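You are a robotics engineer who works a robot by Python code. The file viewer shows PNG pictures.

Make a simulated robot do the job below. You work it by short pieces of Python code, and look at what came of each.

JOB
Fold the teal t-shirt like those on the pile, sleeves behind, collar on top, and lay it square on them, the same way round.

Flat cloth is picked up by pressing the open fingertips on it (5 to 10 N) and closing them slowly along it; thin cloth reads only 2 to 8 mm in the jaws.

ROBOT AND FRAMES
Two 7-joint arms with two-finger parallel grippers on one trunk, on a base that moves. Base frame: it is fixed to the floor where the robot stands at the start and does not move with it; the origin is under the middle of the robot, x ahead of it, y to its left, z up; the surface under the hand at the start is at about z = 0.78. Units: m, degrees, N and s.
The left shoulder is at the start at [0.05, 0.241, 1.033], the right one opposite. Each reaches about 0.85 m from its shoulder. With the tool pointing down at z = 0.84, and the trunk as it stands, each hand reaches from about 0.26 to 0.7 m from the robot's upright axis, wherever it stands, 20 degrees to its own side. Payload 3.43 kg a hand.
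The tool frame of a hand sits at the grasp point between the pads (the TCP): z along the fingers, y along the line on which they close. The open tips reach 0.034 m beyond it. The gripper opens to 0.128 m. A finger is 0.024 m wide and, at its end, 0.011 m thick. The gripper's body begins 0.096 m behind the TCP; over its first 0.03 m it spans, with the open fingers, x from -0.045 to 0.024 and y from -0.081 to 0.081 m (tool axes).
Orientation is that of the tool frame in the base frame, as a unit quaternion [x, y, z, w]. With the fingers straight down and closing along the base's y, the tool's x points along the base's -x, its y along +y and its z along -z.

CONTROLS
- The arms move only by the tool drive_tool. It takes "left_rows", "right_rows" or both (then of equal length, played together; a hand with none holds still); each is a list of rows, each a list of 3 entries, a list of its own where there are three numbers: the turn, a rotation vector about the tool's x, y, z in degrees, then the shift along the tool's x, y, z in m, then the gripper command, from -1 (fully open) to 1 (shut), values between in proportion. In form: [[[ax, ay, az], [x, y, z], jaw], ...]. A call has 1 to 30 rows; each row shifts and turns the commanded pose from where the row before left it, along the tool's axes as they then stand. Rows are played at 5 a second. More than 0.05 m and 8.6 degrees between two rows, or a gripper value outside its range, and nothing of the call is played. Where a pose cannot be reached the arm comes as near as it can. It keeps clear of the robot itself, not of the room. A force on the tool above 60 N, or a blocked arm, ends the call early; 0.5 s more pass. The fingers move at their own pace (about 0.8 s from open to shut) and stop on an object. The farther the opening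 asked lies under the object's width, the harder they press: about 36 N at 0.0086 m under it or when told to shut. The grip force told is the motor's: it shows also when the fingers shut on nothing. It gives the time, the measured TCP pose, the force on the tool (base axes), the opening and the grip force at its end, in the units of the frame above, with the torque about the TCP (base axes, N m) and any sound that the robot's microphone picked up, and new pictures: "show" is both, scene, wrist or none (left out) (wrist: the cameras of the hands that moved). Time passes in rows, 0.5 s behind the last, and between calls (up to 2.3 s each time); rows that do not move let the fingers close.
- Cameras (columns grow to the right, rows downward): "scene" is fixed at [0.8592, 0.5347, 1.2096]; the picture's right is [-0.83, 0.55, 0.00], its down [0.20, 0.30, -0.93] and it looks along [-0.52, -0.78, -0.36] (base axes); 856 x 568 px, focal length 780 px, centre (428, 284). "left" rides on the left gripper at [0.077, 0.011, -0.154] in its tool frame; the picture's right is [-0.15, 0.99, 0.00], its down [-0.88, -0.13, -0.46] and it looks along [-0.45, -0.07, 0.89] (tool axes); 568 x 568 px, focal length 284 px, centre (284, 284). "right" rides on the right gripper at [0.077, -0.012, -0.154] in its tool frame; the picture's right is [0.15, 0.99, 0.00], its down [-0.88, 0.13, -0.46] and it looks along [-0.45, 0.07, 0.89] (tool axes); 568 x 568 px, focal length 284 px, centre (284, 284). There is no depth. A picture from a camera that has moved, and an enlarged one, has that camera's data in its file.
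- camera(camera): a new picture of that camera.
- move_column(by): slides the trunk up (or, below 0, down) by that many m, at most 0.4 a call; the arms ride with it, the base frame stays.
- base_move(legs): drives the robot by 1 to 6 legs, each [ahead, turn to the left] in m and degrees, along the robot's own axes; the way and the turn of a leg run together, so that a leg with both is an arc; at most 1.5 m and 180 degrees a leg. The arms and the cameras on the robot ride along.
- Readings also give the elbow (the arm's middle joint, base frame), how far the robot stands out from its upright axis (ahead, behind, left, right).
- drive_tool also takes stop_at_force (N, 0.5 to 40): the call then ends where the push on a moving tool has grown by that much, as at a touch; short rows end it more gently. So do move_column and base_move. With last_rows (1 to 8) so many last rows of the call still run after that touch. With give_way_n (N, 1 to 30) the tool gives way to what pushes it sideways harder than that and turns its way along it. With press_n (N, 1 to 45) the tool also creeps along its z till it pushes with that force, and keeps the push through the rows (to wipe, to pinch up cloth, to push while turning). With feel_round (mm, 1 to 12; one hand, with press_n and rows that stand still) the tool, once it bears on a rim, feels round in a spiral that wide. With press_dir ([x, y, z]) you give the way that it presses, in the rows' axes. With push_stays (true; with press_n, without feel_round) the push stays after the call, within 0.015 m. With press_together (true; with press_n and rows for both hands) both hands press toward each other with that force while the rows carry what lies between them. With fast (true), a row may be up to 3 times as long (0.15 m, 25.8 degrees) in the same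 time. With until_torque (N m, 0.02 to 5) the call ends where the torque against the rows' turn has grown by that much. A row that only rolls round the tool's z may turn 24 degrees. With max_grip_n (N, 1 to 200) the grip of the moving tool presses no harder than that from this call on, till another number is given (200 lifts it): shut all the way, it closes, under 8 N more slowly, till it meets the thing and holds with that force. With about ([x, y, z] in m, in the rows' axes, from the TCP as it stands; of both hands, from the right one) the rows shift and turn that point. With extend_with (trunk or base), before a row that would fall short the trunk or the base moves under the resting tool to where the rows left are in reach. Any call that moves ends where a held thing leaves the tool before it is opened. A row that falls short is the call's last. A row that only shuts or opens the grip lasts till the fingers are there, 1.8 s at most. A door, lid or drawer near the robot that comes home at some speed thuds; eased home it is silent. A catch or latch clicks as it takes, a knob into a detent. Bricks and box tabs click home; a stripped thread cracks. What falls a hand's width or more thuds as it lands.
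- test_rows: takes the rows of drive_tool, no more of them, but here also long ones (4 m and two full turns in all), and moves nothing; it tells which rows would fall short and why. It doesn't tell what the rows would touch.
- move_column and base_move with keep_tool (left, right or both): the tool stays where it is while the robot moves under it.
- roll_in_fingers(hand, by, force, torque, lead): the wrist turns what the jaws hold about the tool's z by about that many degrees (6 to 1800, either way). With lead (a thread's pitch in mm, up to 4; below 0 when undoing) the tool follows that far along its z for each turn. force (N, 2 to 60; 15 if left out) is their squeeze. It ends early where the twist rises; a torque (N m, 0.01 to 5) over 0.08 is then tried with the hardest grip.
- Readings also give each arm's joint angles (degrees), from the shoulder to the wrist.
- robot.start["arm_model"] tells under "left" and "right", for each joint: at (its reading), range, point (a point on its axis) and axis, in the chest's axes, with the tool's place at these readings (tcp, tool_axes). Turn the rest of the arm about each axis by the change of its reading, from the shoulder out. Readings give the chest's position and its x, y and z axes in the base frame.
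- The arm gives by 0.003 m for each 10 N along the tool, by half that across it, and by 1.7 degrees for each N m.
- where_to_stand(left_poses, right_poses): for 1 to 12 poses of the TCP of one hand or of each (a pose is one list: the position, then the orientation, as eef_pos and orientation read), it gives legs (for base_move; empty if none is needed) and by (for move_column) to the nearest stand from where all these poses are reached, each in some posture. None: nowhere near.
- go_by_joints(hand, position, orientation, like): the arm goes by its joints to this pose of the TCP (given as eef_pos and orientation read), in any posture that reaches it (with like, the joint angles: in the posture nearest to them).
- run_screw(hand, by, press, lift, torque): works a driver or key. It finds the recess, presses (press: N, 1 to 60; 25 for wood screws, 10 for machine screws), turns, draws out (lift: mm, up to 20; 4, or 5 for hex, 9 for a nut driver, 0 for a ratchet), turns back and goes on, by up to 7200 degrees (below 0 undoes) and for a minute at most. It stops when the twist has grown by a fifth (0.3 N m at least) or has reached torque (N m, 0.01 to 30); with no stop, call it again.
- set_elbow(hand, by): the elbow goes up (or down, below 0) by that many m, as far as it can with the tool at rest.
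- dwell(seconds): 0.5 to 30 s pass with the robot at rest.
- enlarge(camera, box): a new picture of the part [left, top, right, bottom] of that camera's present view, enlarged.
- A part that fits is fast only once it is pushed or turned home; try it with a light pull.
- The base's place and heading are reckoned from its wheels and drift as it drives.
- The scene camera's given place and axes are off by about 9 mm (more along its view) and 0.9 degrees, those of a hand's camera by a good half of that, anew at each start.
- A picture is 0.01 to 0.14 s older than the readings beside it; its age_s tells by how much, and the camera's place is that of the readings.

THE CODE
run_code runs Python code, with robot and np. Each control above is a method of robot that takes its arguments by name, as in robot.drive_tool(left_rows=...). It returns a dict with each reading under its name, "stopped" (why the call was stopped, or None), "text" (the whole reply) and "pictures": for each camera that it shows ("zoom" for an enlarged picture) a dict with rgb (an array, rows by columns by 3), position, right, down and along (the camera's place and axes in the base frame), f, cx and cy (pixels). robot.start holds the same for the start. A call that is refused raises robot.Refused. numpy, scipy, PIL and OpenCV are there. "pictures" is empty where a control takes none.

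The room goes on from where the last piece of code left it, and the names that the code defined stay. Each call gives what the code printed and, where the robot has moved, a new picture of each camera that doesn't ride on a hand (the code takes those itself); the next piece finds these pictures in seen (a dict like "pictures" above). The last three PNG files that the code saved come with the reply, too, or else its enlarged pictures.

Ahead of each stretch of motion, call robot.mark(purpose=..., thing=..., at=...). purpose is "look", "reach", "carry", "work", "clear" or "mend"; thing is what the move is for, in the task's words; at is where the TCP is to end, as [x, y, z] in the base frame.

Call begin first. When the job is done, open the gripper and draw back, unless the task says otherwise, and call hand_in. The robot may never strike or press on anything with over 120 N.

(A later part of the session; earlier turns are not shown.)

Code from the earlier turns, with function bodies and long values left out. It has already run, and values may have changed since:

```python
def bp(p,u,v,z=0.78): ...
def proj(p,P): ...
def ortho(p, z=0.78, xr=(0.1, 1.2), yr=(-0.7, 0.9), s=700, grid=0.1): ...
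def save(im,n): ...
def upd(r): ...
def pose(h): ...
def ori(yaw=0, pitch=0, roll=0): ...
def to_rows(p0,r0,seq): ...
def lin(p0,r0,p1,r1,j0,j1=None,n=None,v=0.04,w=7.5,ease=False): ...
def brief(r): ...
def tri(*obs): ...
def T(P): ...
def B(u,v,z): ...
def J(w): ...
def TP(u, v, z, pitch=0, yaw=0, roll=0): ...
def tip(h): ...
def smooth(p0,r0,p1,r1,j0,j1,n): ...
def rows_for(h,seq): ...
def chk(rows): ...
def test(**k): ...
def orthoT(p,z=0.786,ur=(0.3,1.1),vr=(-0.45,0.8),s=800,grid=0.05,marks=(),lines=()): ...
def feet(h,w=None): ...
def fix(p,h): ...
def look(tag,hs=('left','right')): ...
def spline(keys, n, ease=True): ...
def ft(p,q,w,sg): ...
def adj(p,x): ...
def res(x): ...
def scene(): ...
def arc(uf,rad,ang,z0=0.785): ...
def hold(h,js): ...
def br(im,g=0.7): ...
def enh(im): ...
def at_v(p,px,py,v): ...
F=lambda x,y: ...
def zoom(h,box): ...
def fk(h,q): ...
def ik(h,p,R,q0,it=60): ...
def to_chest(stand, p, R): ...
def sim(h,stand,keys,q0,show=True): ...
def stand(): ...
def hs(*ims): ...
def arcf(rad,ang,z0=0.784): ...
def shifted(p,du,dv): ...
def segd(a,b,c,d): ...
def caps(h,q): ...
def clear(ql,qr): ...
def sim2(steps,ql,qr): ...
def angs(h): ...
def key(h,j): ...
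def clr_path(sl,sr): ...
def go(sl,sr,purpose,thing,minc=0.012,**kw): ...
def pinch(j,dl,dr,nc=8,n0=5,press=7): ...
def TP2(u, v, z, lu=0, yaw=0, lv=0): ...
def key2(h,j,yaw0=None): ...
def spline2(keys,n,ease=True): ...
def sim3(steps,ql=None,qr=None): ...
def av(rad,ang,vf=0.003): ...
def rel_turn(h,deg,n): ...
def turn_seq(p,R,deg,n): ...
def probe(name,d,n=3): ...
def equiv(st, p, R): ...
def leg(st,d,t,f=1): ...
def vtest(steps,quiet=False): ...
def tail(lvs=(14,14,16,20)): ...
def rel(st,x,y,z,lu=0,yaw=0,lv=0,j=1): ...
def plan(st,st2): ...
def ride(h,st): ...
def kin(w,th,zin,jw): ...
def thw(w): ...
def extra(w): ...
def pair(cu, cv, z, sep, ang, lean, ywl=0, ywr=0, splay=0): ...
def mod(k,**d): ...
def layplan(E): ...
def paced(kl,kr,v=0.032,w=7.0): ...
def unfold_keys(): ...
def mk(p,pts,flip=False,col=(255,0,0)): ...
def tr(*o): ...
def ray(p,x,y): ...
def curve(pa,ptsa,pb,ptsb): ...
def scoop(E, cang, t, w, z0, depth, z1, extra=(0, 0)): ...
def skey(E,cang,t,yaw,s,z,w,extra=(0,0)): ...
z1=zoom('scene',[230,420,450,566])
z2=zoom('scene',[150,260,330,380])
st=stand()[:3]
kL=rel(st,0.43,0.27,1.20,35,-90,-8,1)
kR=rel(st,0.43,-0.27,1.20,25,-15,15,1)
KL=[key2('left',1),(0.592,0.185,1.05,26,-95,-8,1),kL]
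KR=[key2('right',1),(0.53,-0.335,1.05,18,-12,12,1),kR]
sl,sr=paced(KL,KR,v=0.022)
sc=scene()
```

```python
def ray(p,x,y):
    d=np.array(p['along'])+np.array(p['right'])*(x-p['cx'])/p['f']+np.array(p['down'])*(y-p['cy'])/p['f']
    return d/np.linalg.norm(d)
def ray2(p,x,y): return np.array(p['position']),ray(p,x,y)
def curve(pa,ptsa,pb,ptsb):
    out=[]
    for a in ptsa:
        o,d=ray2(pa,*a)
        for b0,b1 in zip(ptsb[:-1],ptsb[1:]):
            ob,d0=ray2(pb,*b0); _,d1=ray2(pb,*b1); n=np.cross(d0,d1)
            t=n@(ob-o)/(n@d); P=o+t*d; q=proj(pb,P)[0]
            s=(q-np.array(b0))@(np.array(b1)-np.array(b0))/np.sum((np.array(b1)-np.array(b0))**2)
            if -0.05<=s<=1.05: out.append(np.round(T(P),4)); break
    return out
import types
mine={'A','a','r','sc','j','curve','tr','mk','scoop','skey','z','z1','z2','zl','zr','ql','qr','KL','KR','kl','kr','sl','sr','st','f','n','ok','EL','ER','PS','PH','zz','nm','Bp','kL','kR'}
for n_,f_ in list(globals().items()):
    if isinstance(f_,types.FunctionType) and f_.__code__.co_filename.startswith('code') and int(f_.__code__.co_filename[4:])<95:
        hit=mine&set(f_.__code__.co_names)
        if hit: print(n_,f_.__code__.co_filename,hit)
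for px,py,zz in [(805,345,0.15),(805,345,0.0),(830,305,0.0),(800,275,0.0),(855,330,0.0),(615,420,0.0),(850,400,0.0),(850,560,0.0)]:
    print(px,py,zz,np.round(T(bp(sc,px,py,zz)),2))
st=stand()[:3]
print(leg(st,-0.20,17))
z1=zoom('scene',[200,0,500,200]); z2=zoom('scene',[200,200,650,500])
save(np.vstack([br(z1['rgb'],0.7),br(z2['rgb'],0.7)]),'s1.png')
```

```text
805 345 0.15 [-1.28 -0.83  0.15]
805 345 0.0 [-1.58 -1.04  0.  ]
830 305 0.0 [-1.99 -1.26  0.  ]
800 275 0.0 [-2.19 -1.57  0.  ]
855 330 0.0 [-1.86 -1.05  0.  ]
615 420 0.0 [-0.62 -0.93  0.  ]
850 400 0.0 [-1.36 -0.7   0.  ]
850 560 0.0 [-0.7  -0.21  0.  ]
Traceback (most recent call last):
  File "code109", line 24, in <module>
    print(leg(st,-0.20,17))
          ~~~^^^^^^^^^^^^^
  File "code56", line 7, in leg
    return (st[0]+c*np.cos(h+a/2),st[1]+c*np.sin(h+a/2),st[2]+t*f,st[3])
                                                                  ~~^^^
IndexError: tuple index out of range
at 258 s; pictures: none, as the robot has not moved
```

```python
st=stand(); nst=leg(st,-0.26,17.2); print(nst)
k=ride('right',nst); print(np.round(k,3), np.round(ride('left',nst),3))
robot.mark(purpose='mend',thing='teal t-shirt',at=[float(x) for x in B(*k[:3])])
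r=upd(robot.base_move(legs=[[-0.26,16.5]])); brief(r); print(stand(),tip('left'),tip('right'))
r=look('a5')
```

```text
(np.float64(-0.15311244425857418), np.float64(0.052333365515031864), 0.0, np.float64(1.034))
[  0.276  -0.219   1.199  24.841 -14.842  15.31    1.   ] [  0.276   0.321   1.2    35.028 -90.295  -8.252   1.   ]
stopped None t 260.2
left [0.2978, 0.2875, 1.2278] [0.72, 0.621, 0.145, 0.274] F [0.2, -1.7, 2.5] open 0.0038 gf 13.6 q [148.3, 53.7, -87.8, 93.0, 111.1, -104.4, -43.7] elb [0.076, 0.528, 1.204]
right [0.2261, -0.2592, 1.229] [0.194, 0.948, 0.145, 0.207] F [0.4, 1.3, 0.9] open 0.0046 gf 36.0 q [142.4, 50.7, -84.1, 80.3, -63.1, 110.0, -122.2] elb [-0.037, -0.413, 1.203]
(np.float64(-0.1544), np.float64(0.0556), -0.3, np.float64(1.034)) [0.27662759 0.31960236 1.20033394] [ 0.27263943 -0.2184455   1.1993425 ]
at 262 s; pictures: scene, a5.png
```

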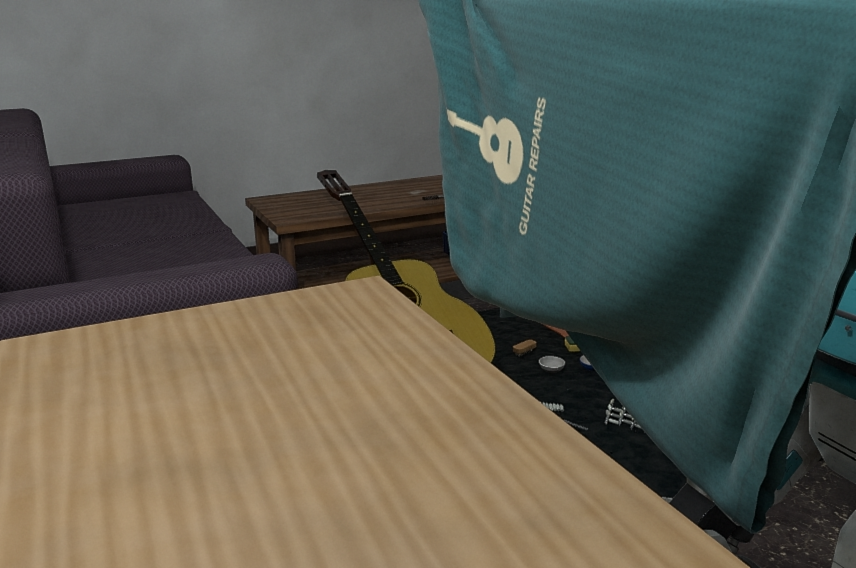

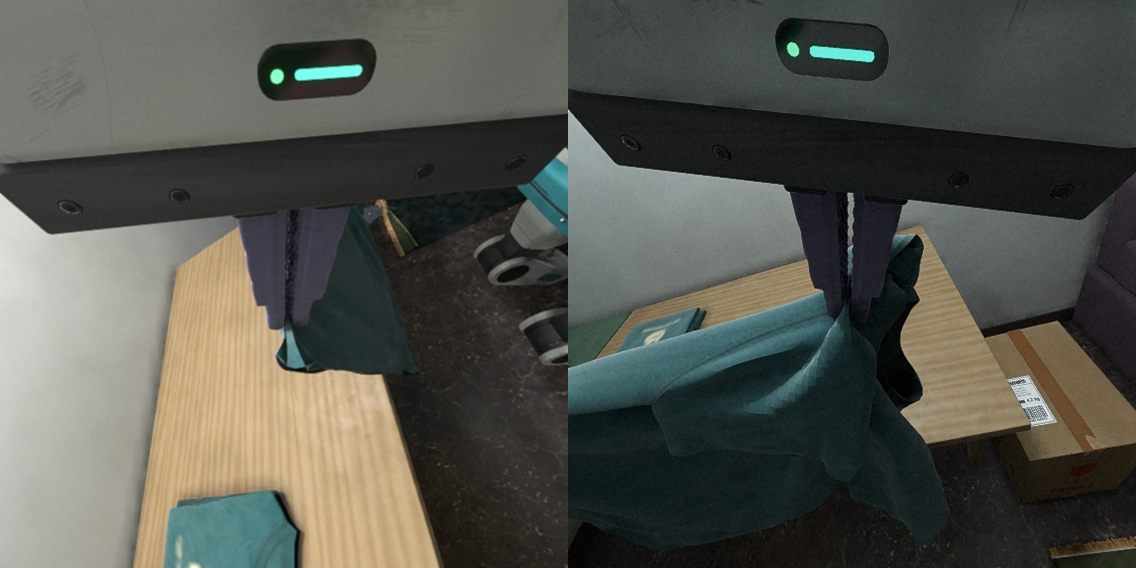

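```python
zr=zoom('right',[150,0,568,418]); zl=zoom('left',[100,150,330,380])
save(np.hstack([br(zl['rgb'][::-1,::-1],0.5),br(zr['rgb'][::-1,::-1],0.5)]),'s2.png')
z1=zoom('scene',[400,180,856,560])
save(br(z1['rgb'],0.6),'s1.png')
print(np.round(T(zr['position']),3),np.round(T(zl['position']),3))
```

```text
[ 0.122 -0.253  1.332] [0.181 0.419 1.35 ]
at 264 s; pictures: s2.png, s1.png
```

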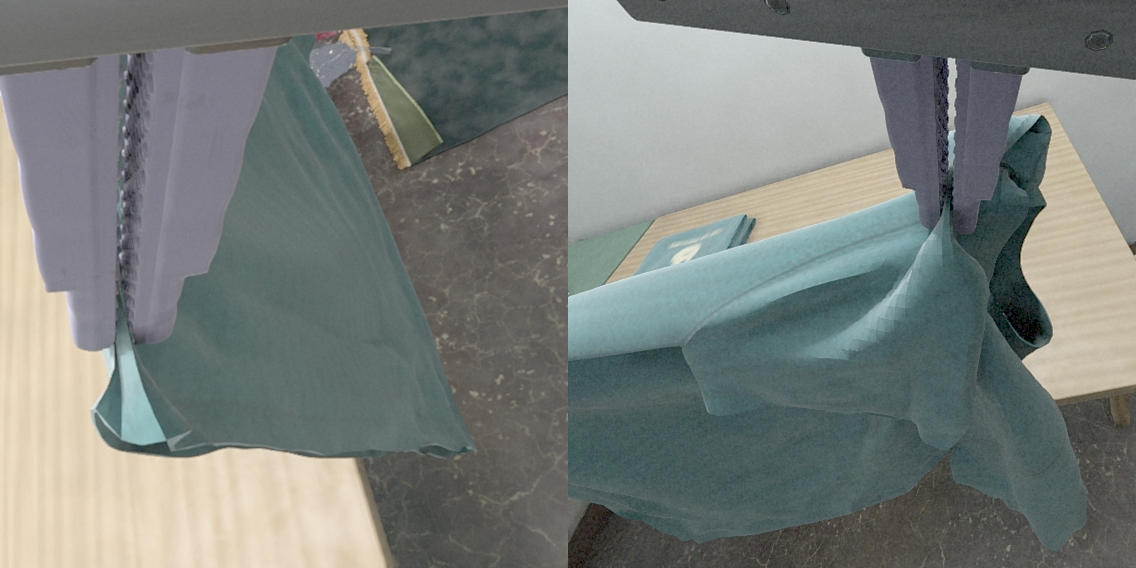

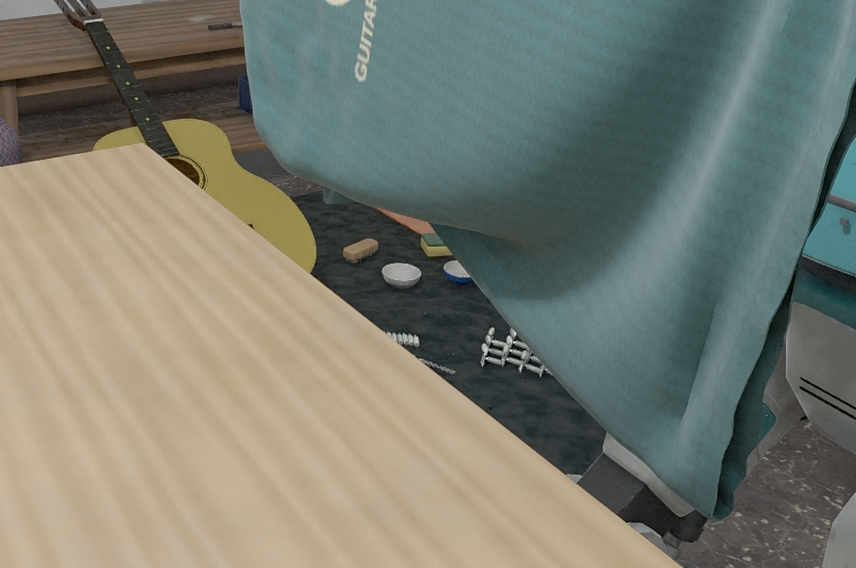

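```python
tr((zr,*F(1060-568,547)),(z1,328,200))
for x,y in [(260,140),(290,175),(435,222),(545,380),(715,515)]:
    o,d=ray2(z1,x,y); 
    print(x,y,[np.round(T(o+d*((uu-T(o)[0])/(T(o+d)[0]-T(o)[0]))),3) for uu in (0.30,0.27,0.22)])
za=zoom('right',[190,140,340,290]); zb=zoom('right',[170,10,370,210])
save(np.hstack([br(enh(za['rgb'])[::-1,::-1],0.55),br(enh(zb['rgb'])[::-1,::-1],0.55)]),'s2.png')
```

```text
[ 0.2133 -0.2074  0.7673] [array([-5.7, 22.7]), array([21.4,  2.2])]
260 140 [array([ 0.3  , -0.226,  0.837]), array([ 0.27 , -0.281,  0.815]), array([ 0.22 , -0.373,  0.777])]
290 175 [array([ 0.3  , -0.171,  0.823]), array([ 0.27 , -0.223,  0.799]), array([ 0.22 , -0.308,  0.76 ])]
435 222 [array([0.3  , 0.035, 0.86 ]), array([ 0.27 , -0.004,  0.839]), array([ 0.22 , -0.068,  0.803])]
545 380 [array([0.3  , 0.159, 0.798]), array([0.27 , 0.128, 0.773]), array([0.22 , 0.077, 0.732])]
715 515 [array([0.3  , 0.296, 0.789]), array([0.27 , 0.274, 0.763]), array([0.22 , 0.237, 0.721])]
at 264 s; pictures: s2.png
```

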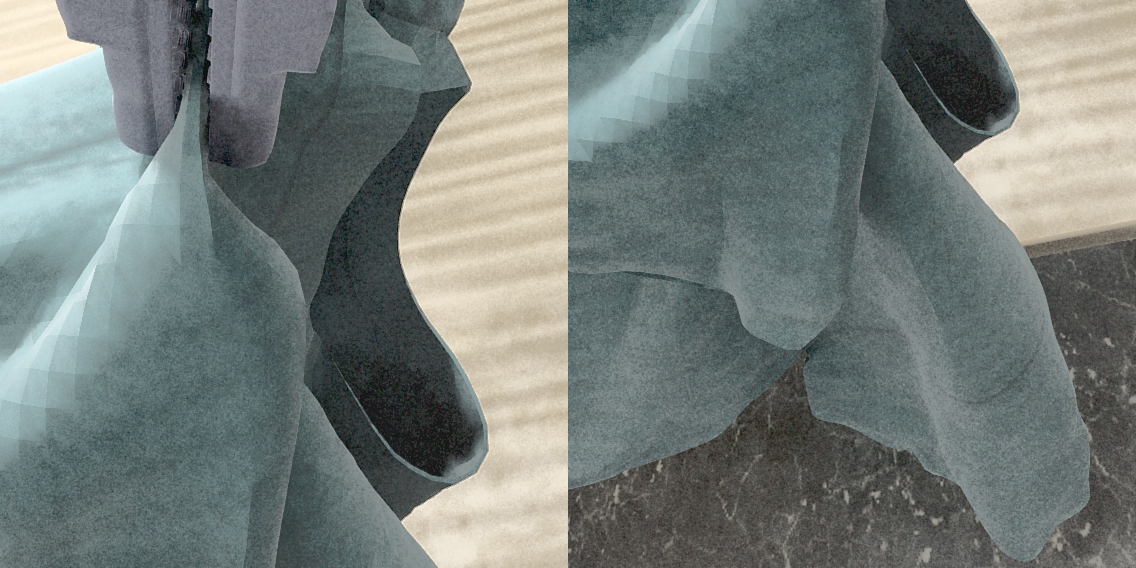

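```python
tr((zl,*F(472,450)),(z1,722,517))
# lower edge, right camera vs left camera
Ar=[F(x-568,y) for x,y in [(575,508),(620,518),(690,541),(780,530),(860,508),(920,478),(948,455)]]
print(curve(zr,Ar,zl,[F(*b) for b in [(472,450),(440,355),(400,245),(360,155),(320,80),(305,45)]]))
print(curve(zr,Ar,z1,[(715,515),(640,460),(545,380),(435,222),(330,190),(290,175)]))
sc=scene()
for nm,x,y in [('guitar',500,150),('head',455,118),('txt top',541,98),('txt bot',523,234)]:
    o,d=ray2(sc,x,y); 
    print(nm,[np.round(T(o+d*((uu-T(o)[0])/(T(o+d)[0]-T(o)[0]))),3) for uu in (0.33,0.30,0.27)])
# where would a freely hanging sleeve tip be seen
for nm,P in [('tip',(0.27,-0.15,0.62)),('cuff',(0.27,-0.02,0.70)),('armpit',(0.27,-0.04,0.74)),('sh',(0.27,-0.26,0.77)),('collar',(0.27,-0.31,0.91))]:
    q=proj(zr,B(*P))[0]; print(nm,np.round([568+567-q[0],567-q[1]]),np.round(proj(z1,B(*P))[0]))
```

```text
[0.26   0.2751 0.7569] [array([3.7, 3.4]), array([5.5, 3.5])]
[array([0.22  , 0.1453, 1.0482]), array([0.2227, 0.1528, 0.9994]), array([0.254 , 0.1712, 0.7427]), array([0.2438, 0.013 , 0.8233])]
[array([0.2518, 0.1642, 0.7524]), array([0.2502, 0.0269, 0.7967]), array([ 0.2618, -0.06  ,  0.824 ]), array([ 0.2789, -0.0952,  0.8251])]
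guitar [array([ 0.33 , -0.078,  1.033]), array([ 0.3  , -0.127,  1.022]), array([ 0.27 , -0.175,  1.011])]
head [array([ 0.33 , -0.182,  1.054]), array([ 0.3  , -0.238,  1.044]), array([ 0.27 , -0.294,  1.035])]
txt top [array([ 0.33 , -0.005,  1.097]), array([ 0.3  , -0.049,  1.09 ]), array([ 0.27 , -0.092,  1.084])]
txt bot [array([ 0.33 , -0.026,  0.952]), array([ 0.3  , -0.071,  0.936]), array([ 0.27 , -0.116,  0.919])]
tip [1028.  499.] [325. 381.]
cuff [925. 500.] [412. 372.]
armpit [928. 490.] [400. 317.]
sh [1096.  454.] [270. 191.]
collar [1137.  398.] [247.  37.]
at 264 s; pictures: none, as the robot has not moved
```

```python
k0=key2('left',1); print(np.round(k0,3))
def camat(h,k):
    p,R=TP2(*k[:6]); c=np.array([0.077,0.011 if h=='left' else -0.012,-0.154]); s=1 if h=='left' else -1
    return dict(position=p+R.apply(c),right=R.apply([-0.15*s,0.99,0]),down=R.apply([-0.88,-0.13*s,-0.46]),along=R.apply([-0.45,-0.07*s,0.89]),f=284,cx=284,cy=284)
for kk in [k0,mod(k0,lv=-35),mod(k0,lv=-40,lu=40),mod(k0,lv=-35,yaw=-60),mod(k0,lv=-30,lu=40,yaw=-45),mod(k0,lv=-25,lu=45,yaw=-30)]:
    c=camat('left',kk)
    print(np.round(kk[3:6]),np.round(T(c['position']),2),[np.round(567-proj(c,B(*P))[0]) for P in [(0.25,-0.15,1.05),(0.25,-0.15,0.8),(0.25,-0.2,1.2)]])
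```

```text
[  0.277   0.32    1.2    35.083 -90.844  -8.575   1.   ]
[ 35. -91.  -9.] [0.18 0.42 1.35] [array([310., 126.]), array([360., 203.]), array([259.,  42.])]
[ 35. -91. -35.] [0.2  0.49 1.29] [array([340., 227.]), array([392., 300.]), array([301., 169.])]
[ 40. -91. -40.] [0.19 0.49 1.27] [array([355., 238.]), array([415., 310.]), array([312., 185.])]
[ 35. -60. -35.] [0.16 0.48 1.27] [array([418., 271.]), array([437., 370.]), array([407., 198.])]
[ 40 -45 -30] [0.14 0.45 1.26] [array([472., 288.]), array([479., 400.]), array([472., 205.])]
[ 45 -30 -25] [0.11 0.42 1.26] [array([536., 322.]), array([529., 452.]), array([551., 226.])]
at 264 s; pictures: none, as the robot has not moved
```

```python
k0=key2('left',1); kr0=key2('right',1)
KL=[k0,mod(k0,lv=-35,yaw=-62)]
sl,sr=paced(KL,[kr0,kr0],w=6)
ok=go(sl,sr,'look','teal t-shirt: lower sleeve')
r=look('a6')
zl=zoom('left',[30,130,290,390])
save(br(enh(zl['rgb'])[::-1,::-1],0.6),'s2.png')
```

```text
(9, np.float64(5.5), np.float64(0.002)) (9, np.float64(0.0), np.float64(0.0)) (np.float64(0.372), 'upper', 'upper')
every row is in reach
stopped None t 266.0
left [0.3004, 0.3006, 1.2222] [0.522, 0.744, -0.126, 0.397] F [0.9, -3.5, 0.4] open 0.0038 gf 13.0 q [142.7, 68.2, -85.9, 93.5, 124.5, -90.3, -19.6] elb [0.057, 0.573, 1.141]
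right [0.2261, -0.2582, 1.2287] [0.194, 0.948, 0.146, 0.205] F [-0.7, 1.3, 0.3] open 0.0046 gf 36.4 q [142.3, 50.7, -84.0, 80.3, -63.0, 109.9, -122.0] elb [-0.037, -0.413, 1.203]
[0.2762 0.3195 1.2   ] [ 0.2724 -0.2174  1.199 ]
at 268 s; pictures: scene, a6.png, s2.png
```

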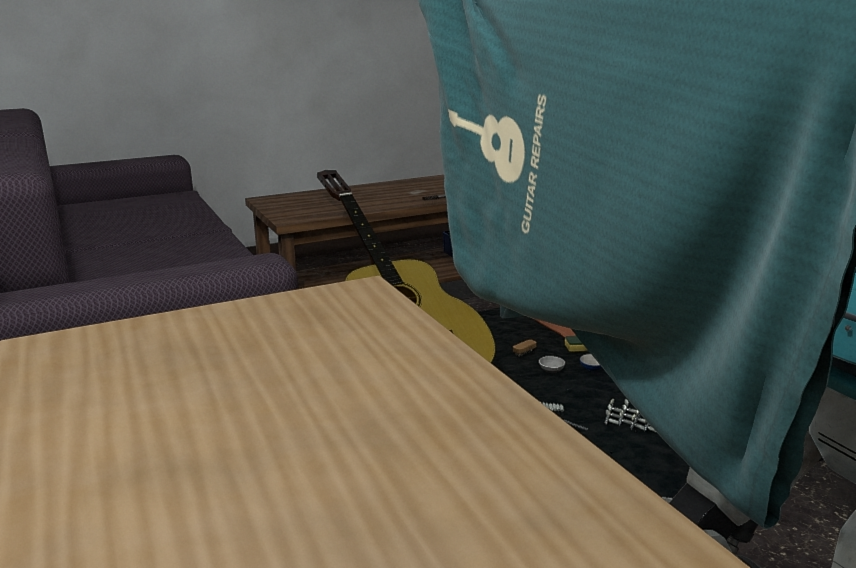

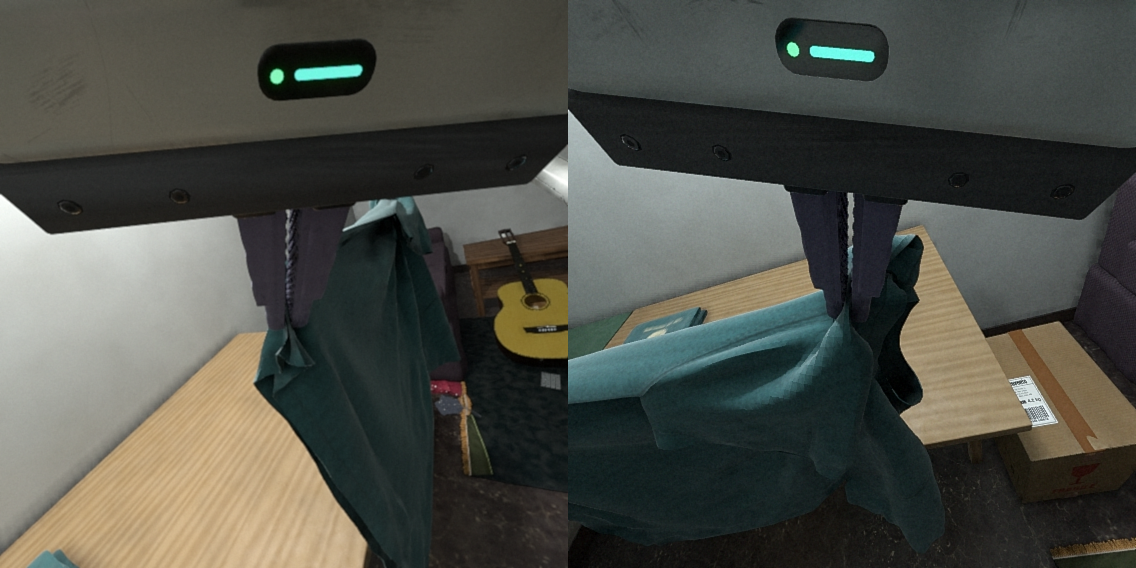

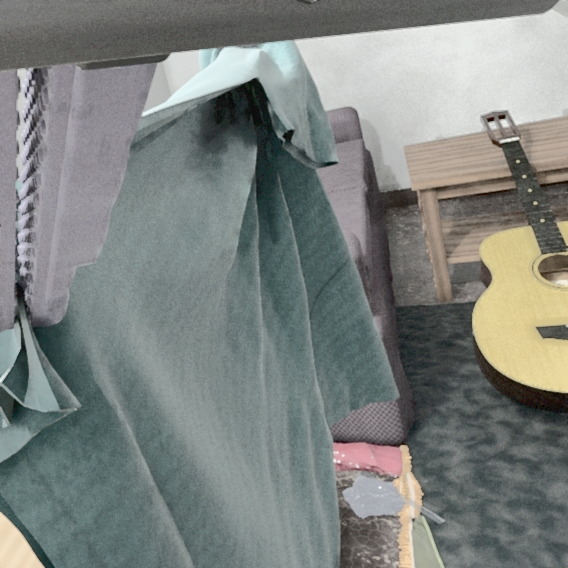

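```python
kL=(0.335,0.265,0.96,35,-90,-20,1); kR=(0.245,-0.268,0.95,25,-15,15,1)
KL=[key2('left',1),kL]; KR=[key2('right',1),kR]
sl,sr=paced(KL,KR,v=0.025)
ok=go(sl,sr,'mend','teal t-shirt')
st=stand(); nst=leg(st,0.295,0.3); print(nst)
vtest([(nst,(0.90,0.255,0.90,38,-90,-15,1),(0.80,-0.27,0.83,28,-10,10,1)),(nst,(0.77,0.29,0.81,45,-90,-10,1),(0.80,-0.27,0.81,28,-10,10,1))])
```

```text
(12, np.float64(3.2), np.float64(0.023)) (12, np.float64(0.1), np.float64(0.023)) (np.float64(0.372), 'upper', 'upper')
every row is in reach
stopped None t 270.4
left [0.3499, 0.2304, 0.9869] [0.702, 0.621, 0.066, 0.341] F [-1.4, -1.6, 2.3] open 0.0037 gf 12.3 q [124.5, 70.8, -100.8, 124.6, 93.6, -65.0, -31.6] elb [0.079, 0.576, 1.099]
right [0.1922, -0.3059, 0.9796] [0.19, 0.949, 0.142, 0.208] F [1.8, 1.1, 1.5] open 0.0046 gf 36.1 q [123.1, 87.9, -90.9, 124.1, -74.2, 86.7, -125.6] elb [-0.149, -0.48, 1.05]
[0.3356 0.2636 0.9611] [ 0.2452 -0.2694  0.9499]
(np.float64(0.14019415898449405), np.float64(0.053897960813248505), -0.2, np.float64(1.0337))
(np.float64(0.372), 'upper', 'upper') every row is in reach
at 271 s; pictures: scene
```

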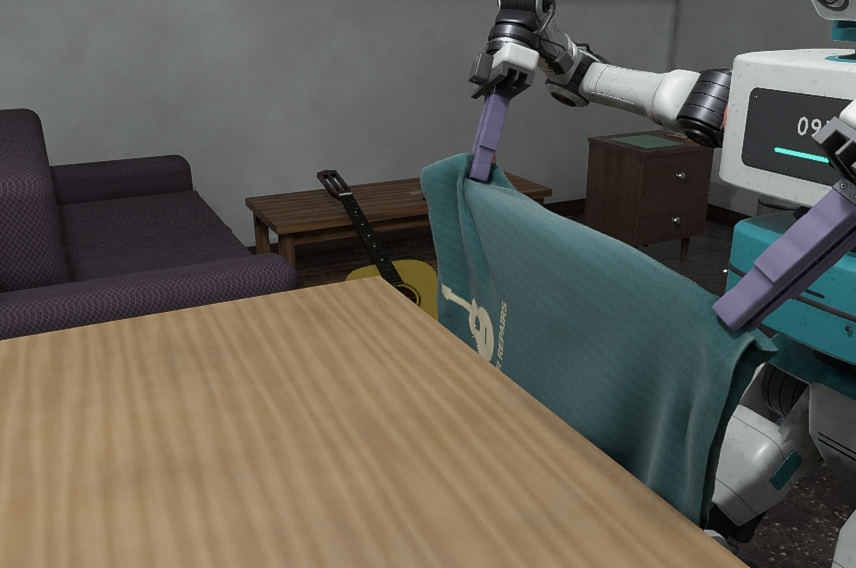

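```python
k=ride('right',nst)
robot.mark(purpose='mend',thing='teal t-shirt',at=[float(x) for x in B(*k[:3])])
r=upd(robot.base_move(legs=[[0.295,0.3]])); brief(r); print(stand(),tip('left'),tip('right'))
r=look('a7')
```

```text
stopped None t 273.6
left [0.6429, 0.1912, 0.9867] [0.701, 0.623, 0.066, 0.34] F [-0.2, -1.4, 1.8] open 0.0037 gf 12.6 q [124.4, 70.8, -100.8, 124.6, 93.7, -65.0, -31.6] elb [0.371, 0.536, 1.099]
right [0.4871, -0.345, 0.9797] [0.188, 0.949, 0.142, 0.207] F [-0.6, 0.8, 0.1] open 0.0046 gf 36.0 q [123.1, 87.9, -90.9, 124.2, -74.2, 86.7, -125.5] elb [0.147, -0.52, 1.051]
(np.float64(0.1418), np.float64(0.0542), -0.5, np.float64(1.0337)) [0.63114429 0.26357019 0.9608612 ] [ 0.54264255 -0.26907165  0.94998935]
at 275 s; pictures: scene, a7.png
```

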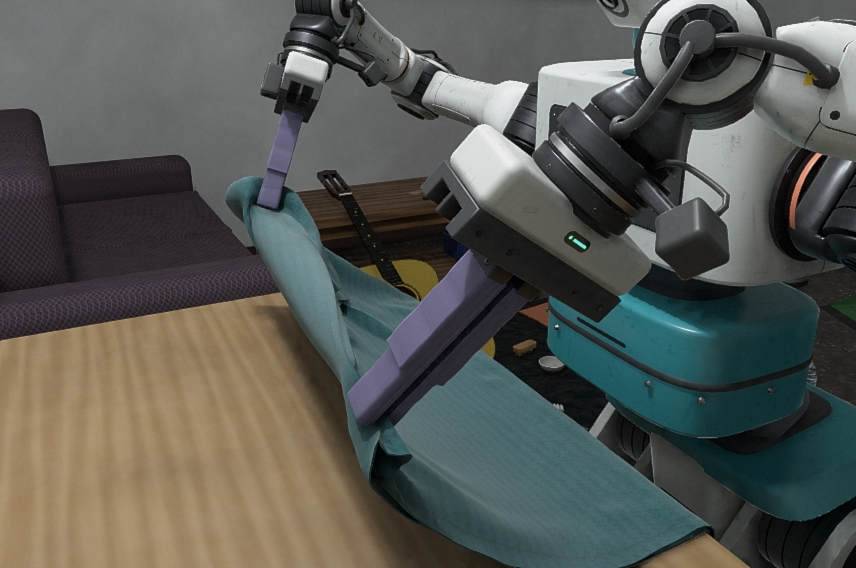

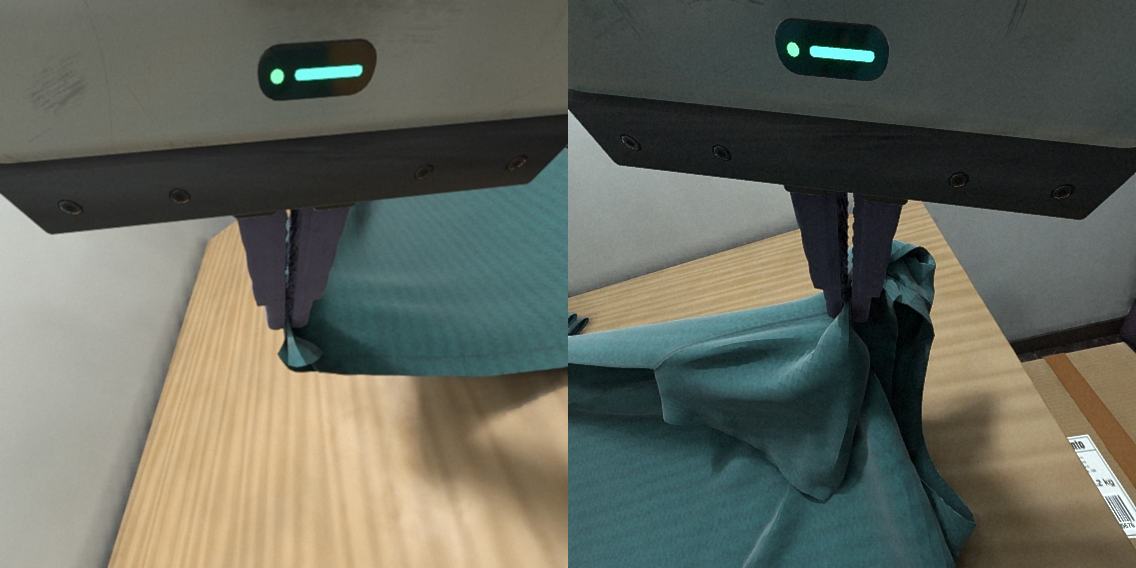

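```python
KL=[key2('left',1),(0.73,0.272,0.915,35,-90,-18,1),(0.815,0.277,0.88,36,-90,-15,1)]
KR=[key2('right',1),(0.64,-0.271,0.895,25,-12,14,1),(0.735,-0.272,0.85,26,-10,12,1)]
sl,sr=paced(KL,KR,v=0.018)
ok=go(sl,sr,'mend','teal t-shirt')
r=look('a8'); sc=scene()
```

```text
(14, np.float64(0.6), np.float64(0.017)) (14, np.float64(0.6), np.float64(0.017)) (np.float64(0.372), 'upper', 'upper')
every row is in reach
stopped None t 278.3
left [0.826, 0.1749, 0.9056] [0.711, 0.619, 0.104, 0.317] F [-1.0, -3.0, 1.4] open 0.0037 gf 12.9 q [106.9, 47.7, -104.9, 86.9, 89.3, -50.9, -47.9] elb [0.474, 0.451, 1.094]
right [0.6781, -0.3706, 0.8799] [0.148, 0.957, 0.114, 0.223] F [-1.2, 2.8, 0.4] open 0.0046 gf 35.5 q [104.8, 62.3, -100.6, 91.9, -84.6, 63.4, -141.1] elb [0.283, -0.495, 1.072]
[0.8153 0.2742 0.8792] [ 0.736  -0.2705  0.8502]
at 279 s; pictures: scene, a8.png
```

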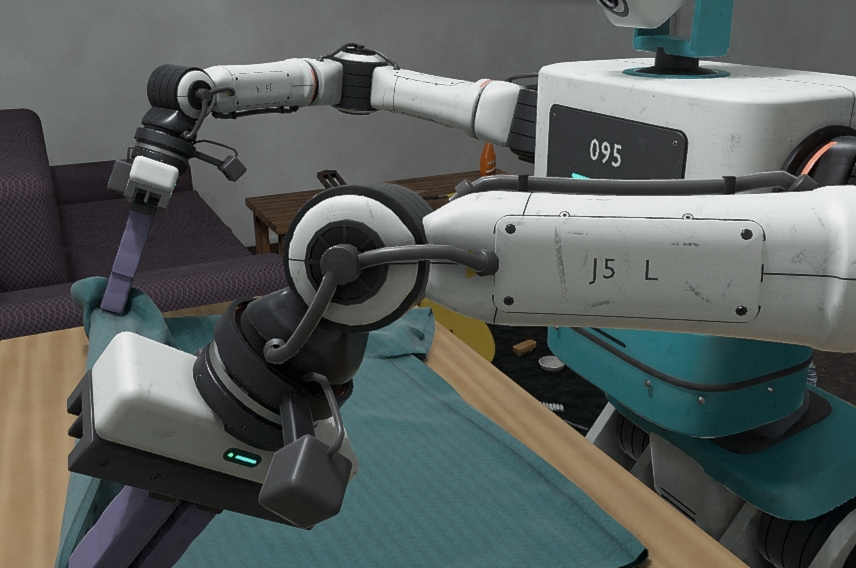

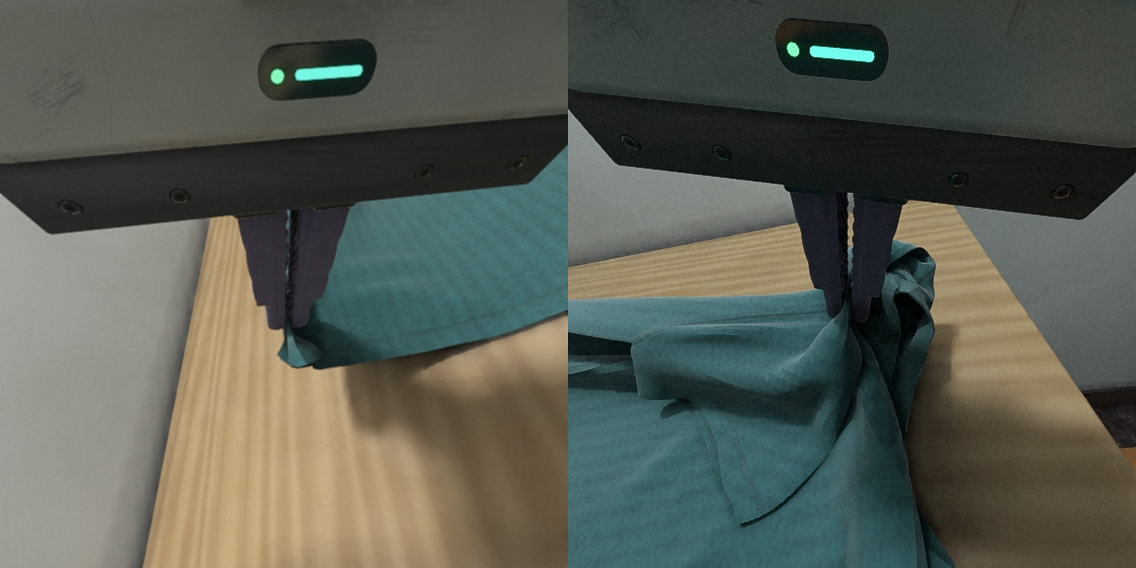

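```python
z1=zoom('scene',[300,260,520,406])
o1=orthoT(sc,z=0.786,ur=(0.3,1.0),vr=(-0.45,0.45),s=1000)
o2=orthoT(r['right'],z=0.79,ur=(0.3,1.0),vr=(-0.45,0.45),s=1000)
save(np.vstack([np.array(o1),np.array(o2)]),'s2.png'); save(br(z1['rgb'],0.7),'s1.png')
for x,y in [(647,552),(430,362),(432,312),(430,352),(395,312)]: print(x,y,np.round(T(bp(sc,x,y,0.785)),3))
```

```text
647 552 [0.403 0.277 0.785]
430 362 [ 0.406 -0.097  0.785]
432 312 [ 0.335 -0.233  0.785]
430 352 [ 0.393 -0.122  0.785]
395 312 [ 0.38  -0.256  0.785]
at 279 s; pictures: s2.png, s1.png
```

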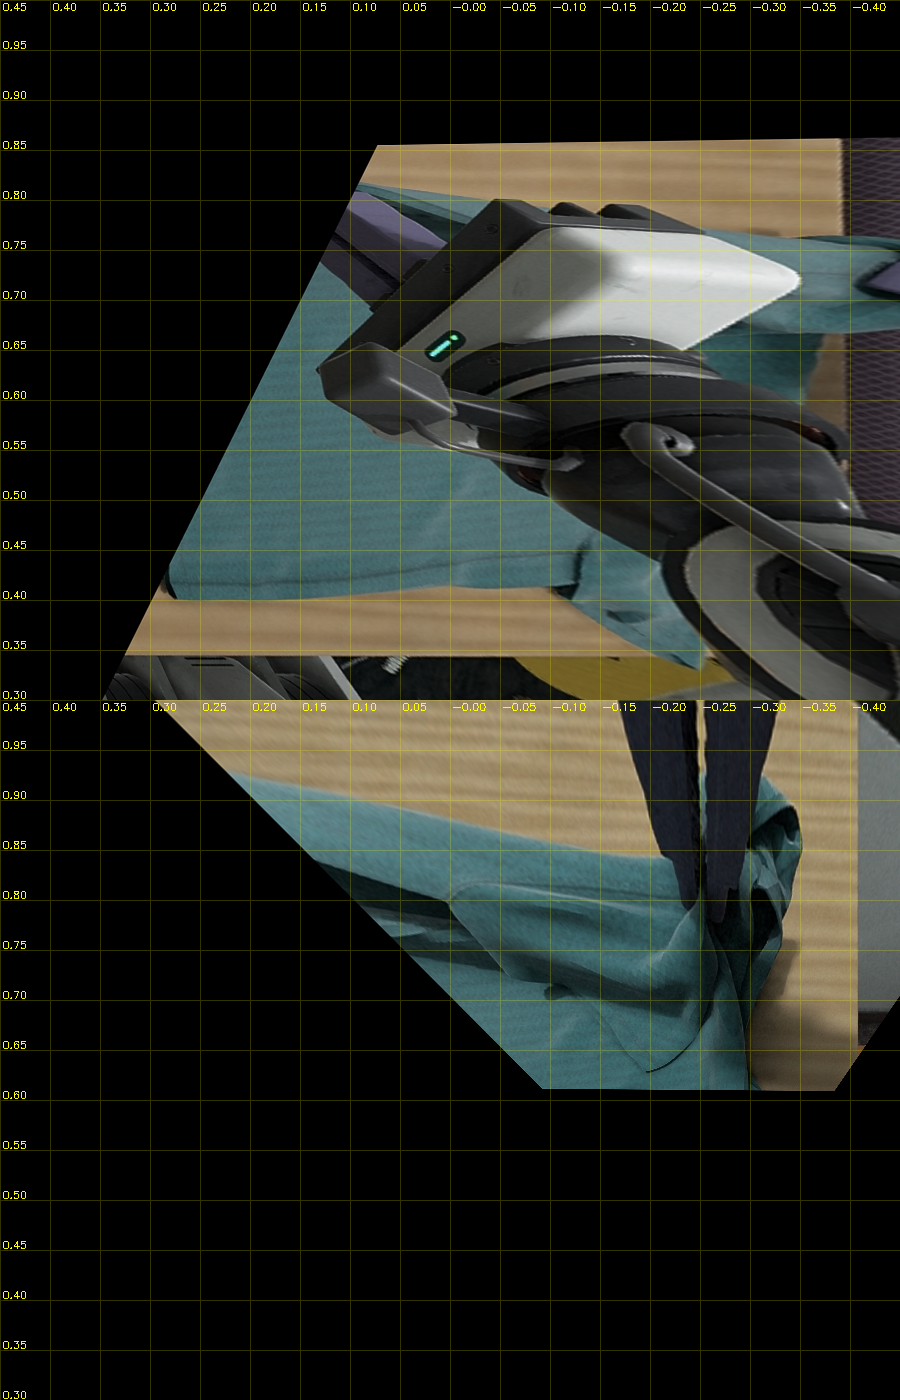

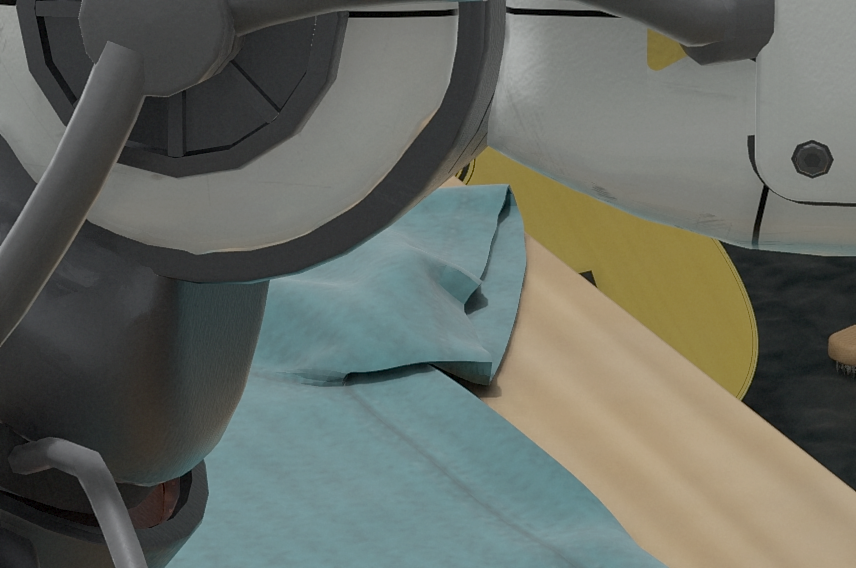

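```python
KL=[key2('left',1),(0.855,0.280,0.872,36,-90,-15,1)]
KR=[key2('right',1),(0.762,-0.276,0.835,22,-8,10,1),(0.772,-0.280,0.812,18,-5,8,1)]
sl,sr=paced(KL,KR,v=0.012)
KR2=[KR[-1],mod(KR[-1],j=J(0.03)) if False else (0.772,-0.280,0.813,18,-5,8,J(0.03))]
sr+=spline2(KR2,4)
KR3=[KR2[-1],(0.765,-0.28,0.86,16,-5,6,J(0.036)),(0.69,-0.26,0.92,8,0,3,J(0.036))]
sr+=spline2(KR3,7)
sl+=[sl[-1]]*(len(sr)-len(sl))
ok=go(sl,sr,'mend','teal t-shirt')
r=look('a9'); sc=scene()
```

```text
(17, np.float64(0.1), np.float64(0.009)) (17, np.float64(3.4), np.float64(0.032)) (np.float64(0.372), 'upper', 'upper')
every row is in reach
stopped None t 283.6
left [0.8657, 0.1774, 0.8986] [0.707, 0.623, 0.11, 0.315] F [0.4, 0.0, 2.6] open 0.0037 gf 12.6 q [104.3, 42.3, -104.6, 75.4, 93.0, -49.8, -54.4] elb [0.493, 0.426, 1.088]
right [0.6443, -0.3509, 0.9537] [0.067, 0.995, 0.016, 0.069] F [-0.1, -1.6, 0.4] open 0.0346 gf 0.1 q [115.8, 48.0, -101.7, 79.5, -76.5, 92.7, -149.3] elb [0.334, -0.454, 1.126]
[0.8545 0.2824 0.8722] [ 0.6896 -0.2612  0.92  ]
at 284 s; pictures: scene, a9.png
```

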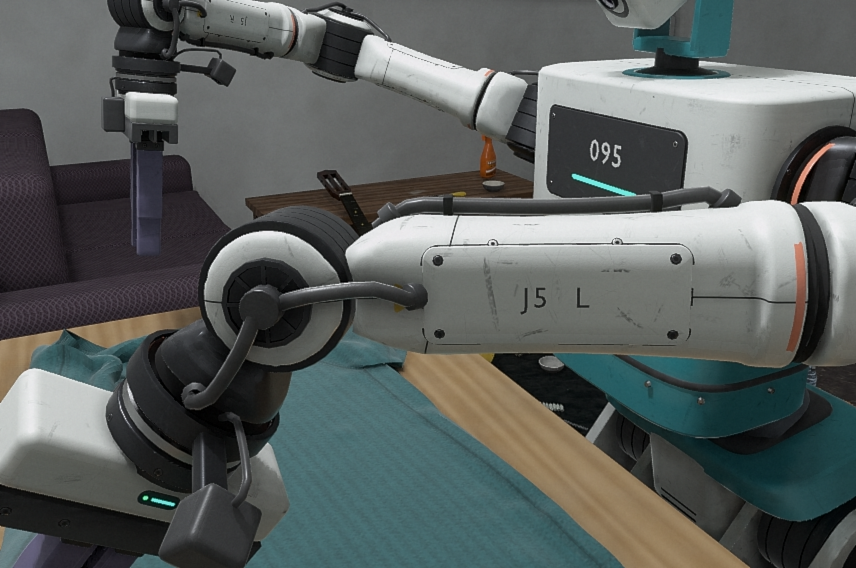

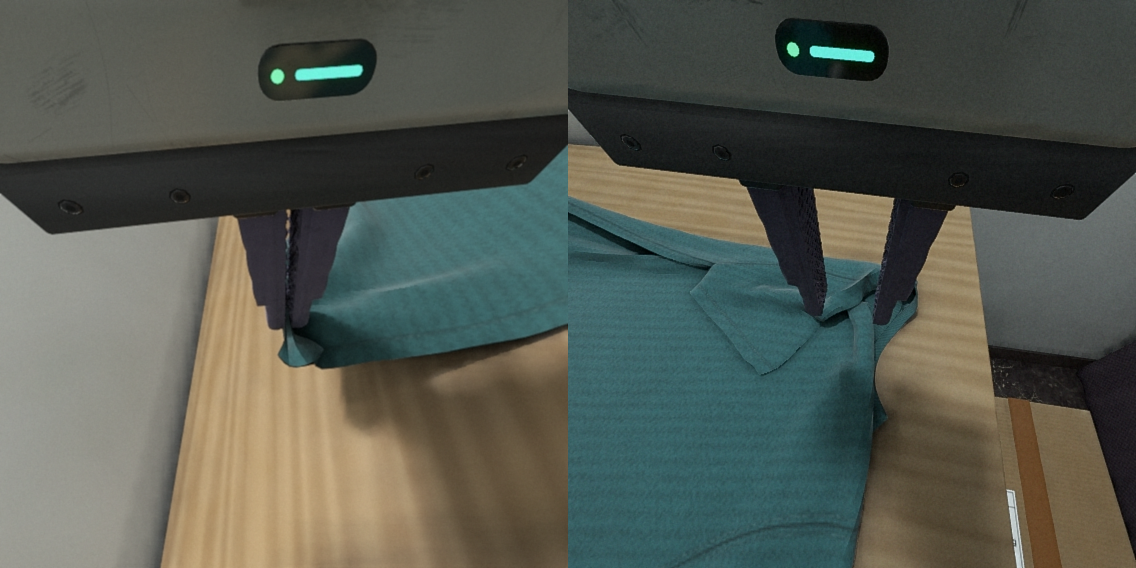

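```python
zr=zoom('right',[190,110,470,390]); zr2=zoom('right',[205,200,345,340])
save(np.hstack([br(enh(zr['rgb'])[::-1,::-1],0.7),br(enh(zr2['rgb'])[::-1,::-1],0.7)]),'s1.png')
o2=orthoT(r['right'],z=0.788,ur=(0.45,1.0),vr=(-0.45,0.25),s=1400)
save(br(np.array(o2),0.7),'s2.png')
z1=zoom('scene',[10,290,190,410]); save(br(z1['rgb'],0.7),'s3.png')
```

```text
at 284 s; pictures: s1.png, s2.png, s3.png
```

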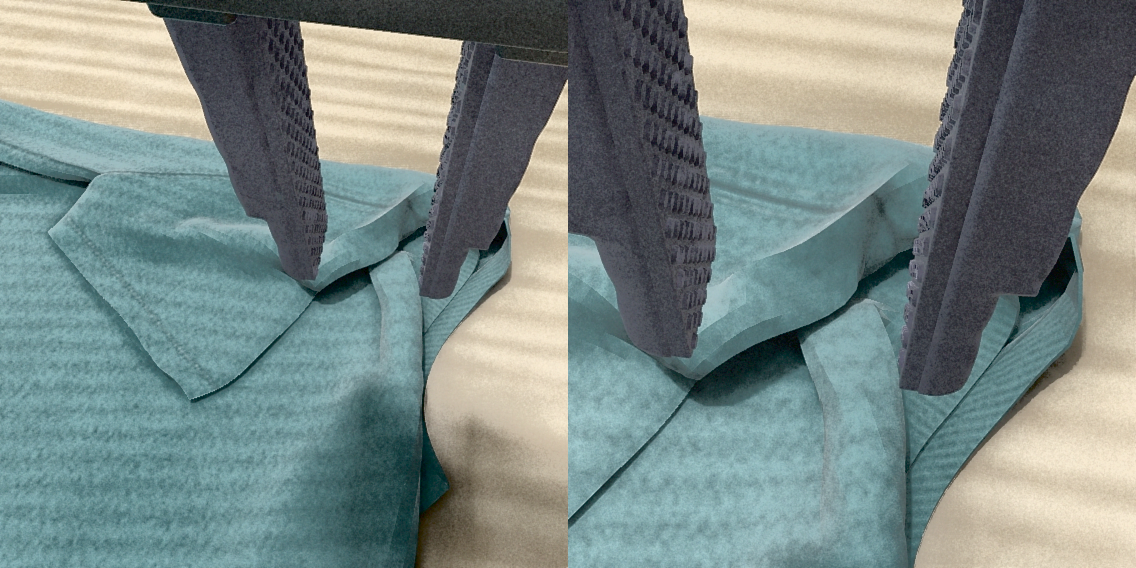

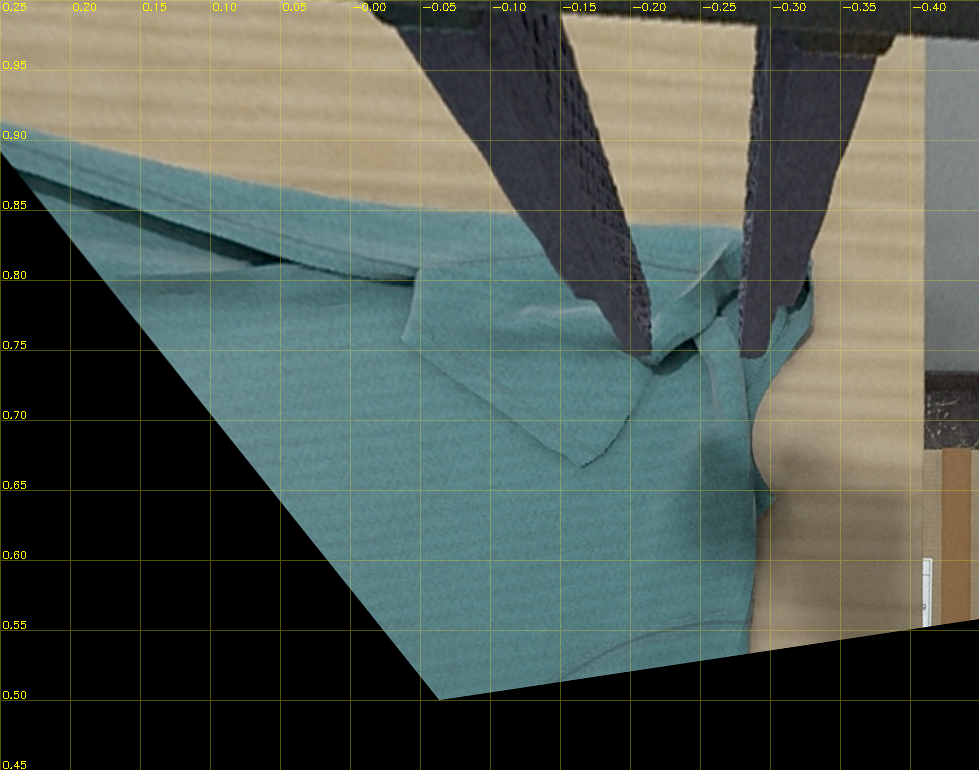

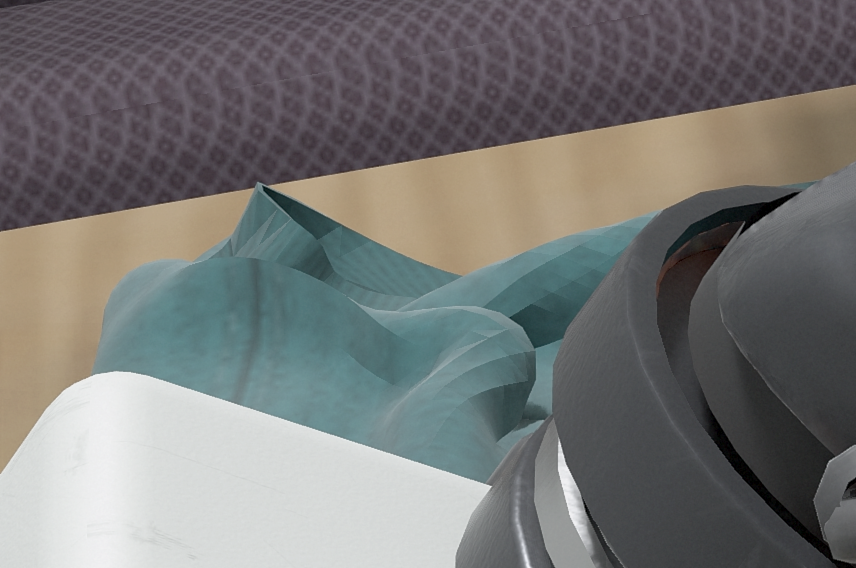

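```python
tr((zr2,*F(1079-568,207)),(z1,260,183))
for nm,x,y,zz in [('Ftip',447,490,0.784),('Fbase',420,512,0.784),('Fb2',424,440,0.784),('neck',425,395,0.784),('pleat',418,450,0.795),('pleat2',420,300,0.80),('Nedge',511,270,0.786),('N2',470,315,0.785),('slv tip',193,401,0.792),('cuff',50,232,0.792)]:
    print(nm,np.round(T(bp(zr,*F(x,y),zz)),3))
zr3=zoom('right',[220,100,320,200])
save(br(enh(zr3['rgb'])[::-1,::-1],0.6),'s1.png')
```

```text
[ 0.7905 -0.3229  0.8171] [array([  6. , -16.2]), array([-18.8,  -9.8])]
Ftip [ 0.643 -0.302  0.784]
Fbase [ 0.631 -0.29   0.784]
Fb2 [ 0.665 -0.289  0.784]
neck [ 0.688 -0.287  0.784]
pleat [ 0.657 -0.286  0.795]
pleat2 [ 0.736 -0.279  0.8  ]
Nedge [ 0.771 -0.331  0.786]
N2 [ 0.738 -0.308  0.785]
slv tip [ 0.665 -0.167  0.792]
cuff [ 0.756 -0.041  0.792]
at 284 s; pictures: s1.png
```

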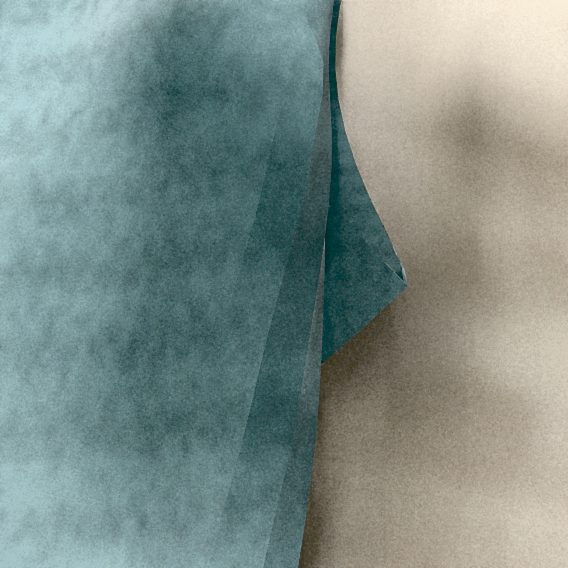

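```python
jw=J(0.108)
KR=[key2('right',J(0.036)),(0.702,-0.298,0.87,2,-65,0,jw),(0.704,-0.302,0.825,0,-90,0,jw),(0.704,-0.302,0.792,0,-90,0,jw)]
kl0=key2('left',1)
sl,sr=paced([kl0]*4,KR,v=0.02,w=7.5)
ok=go(sl,sr,'mend','teal t-shirt: collar')
r=look('b1',('right',))
zr=zoom('right',[130,170,440,480])
save(br(enh(zr['rgb'])[::-1,::-1],0.7),'s1.png')
```

```text
(15, np.float64(0.0), np.float64(0.0)) (15, np.float64(7.4), np.float64(0.02)) (np.float64(0.372), 'upper', 'upper')
every row is in reach
stopped None t 287.4
left [0.8659, 0.1771, 0.8988] [0.707, 0.623, 0.11, 0.315] F [0.7, 0.1, 2.0] open 0.0037 gf 12.3 q [104.3, 42.2, -104.5, 75.3, 93.0, -49.8, -54.4] elb [0.493, 0.426, 1.088]
right [0.6581, -0.3921, 0.8258] [0.753, 0.658, 0.001, -0.001] F [-1.3, -3.5, 3.6] open 0.1078 gf 0.0 q [105.5, 44.1, -112.2, 68.4, -75.3, 83.8, -68.9] elb [0.3629, -0.443, 1.089]
[0.8547 0.2821 0.8724] [ 0.7042 -0.3015  0.7918]
at 287 s; pictures: scene, b1.png, s1.png
```

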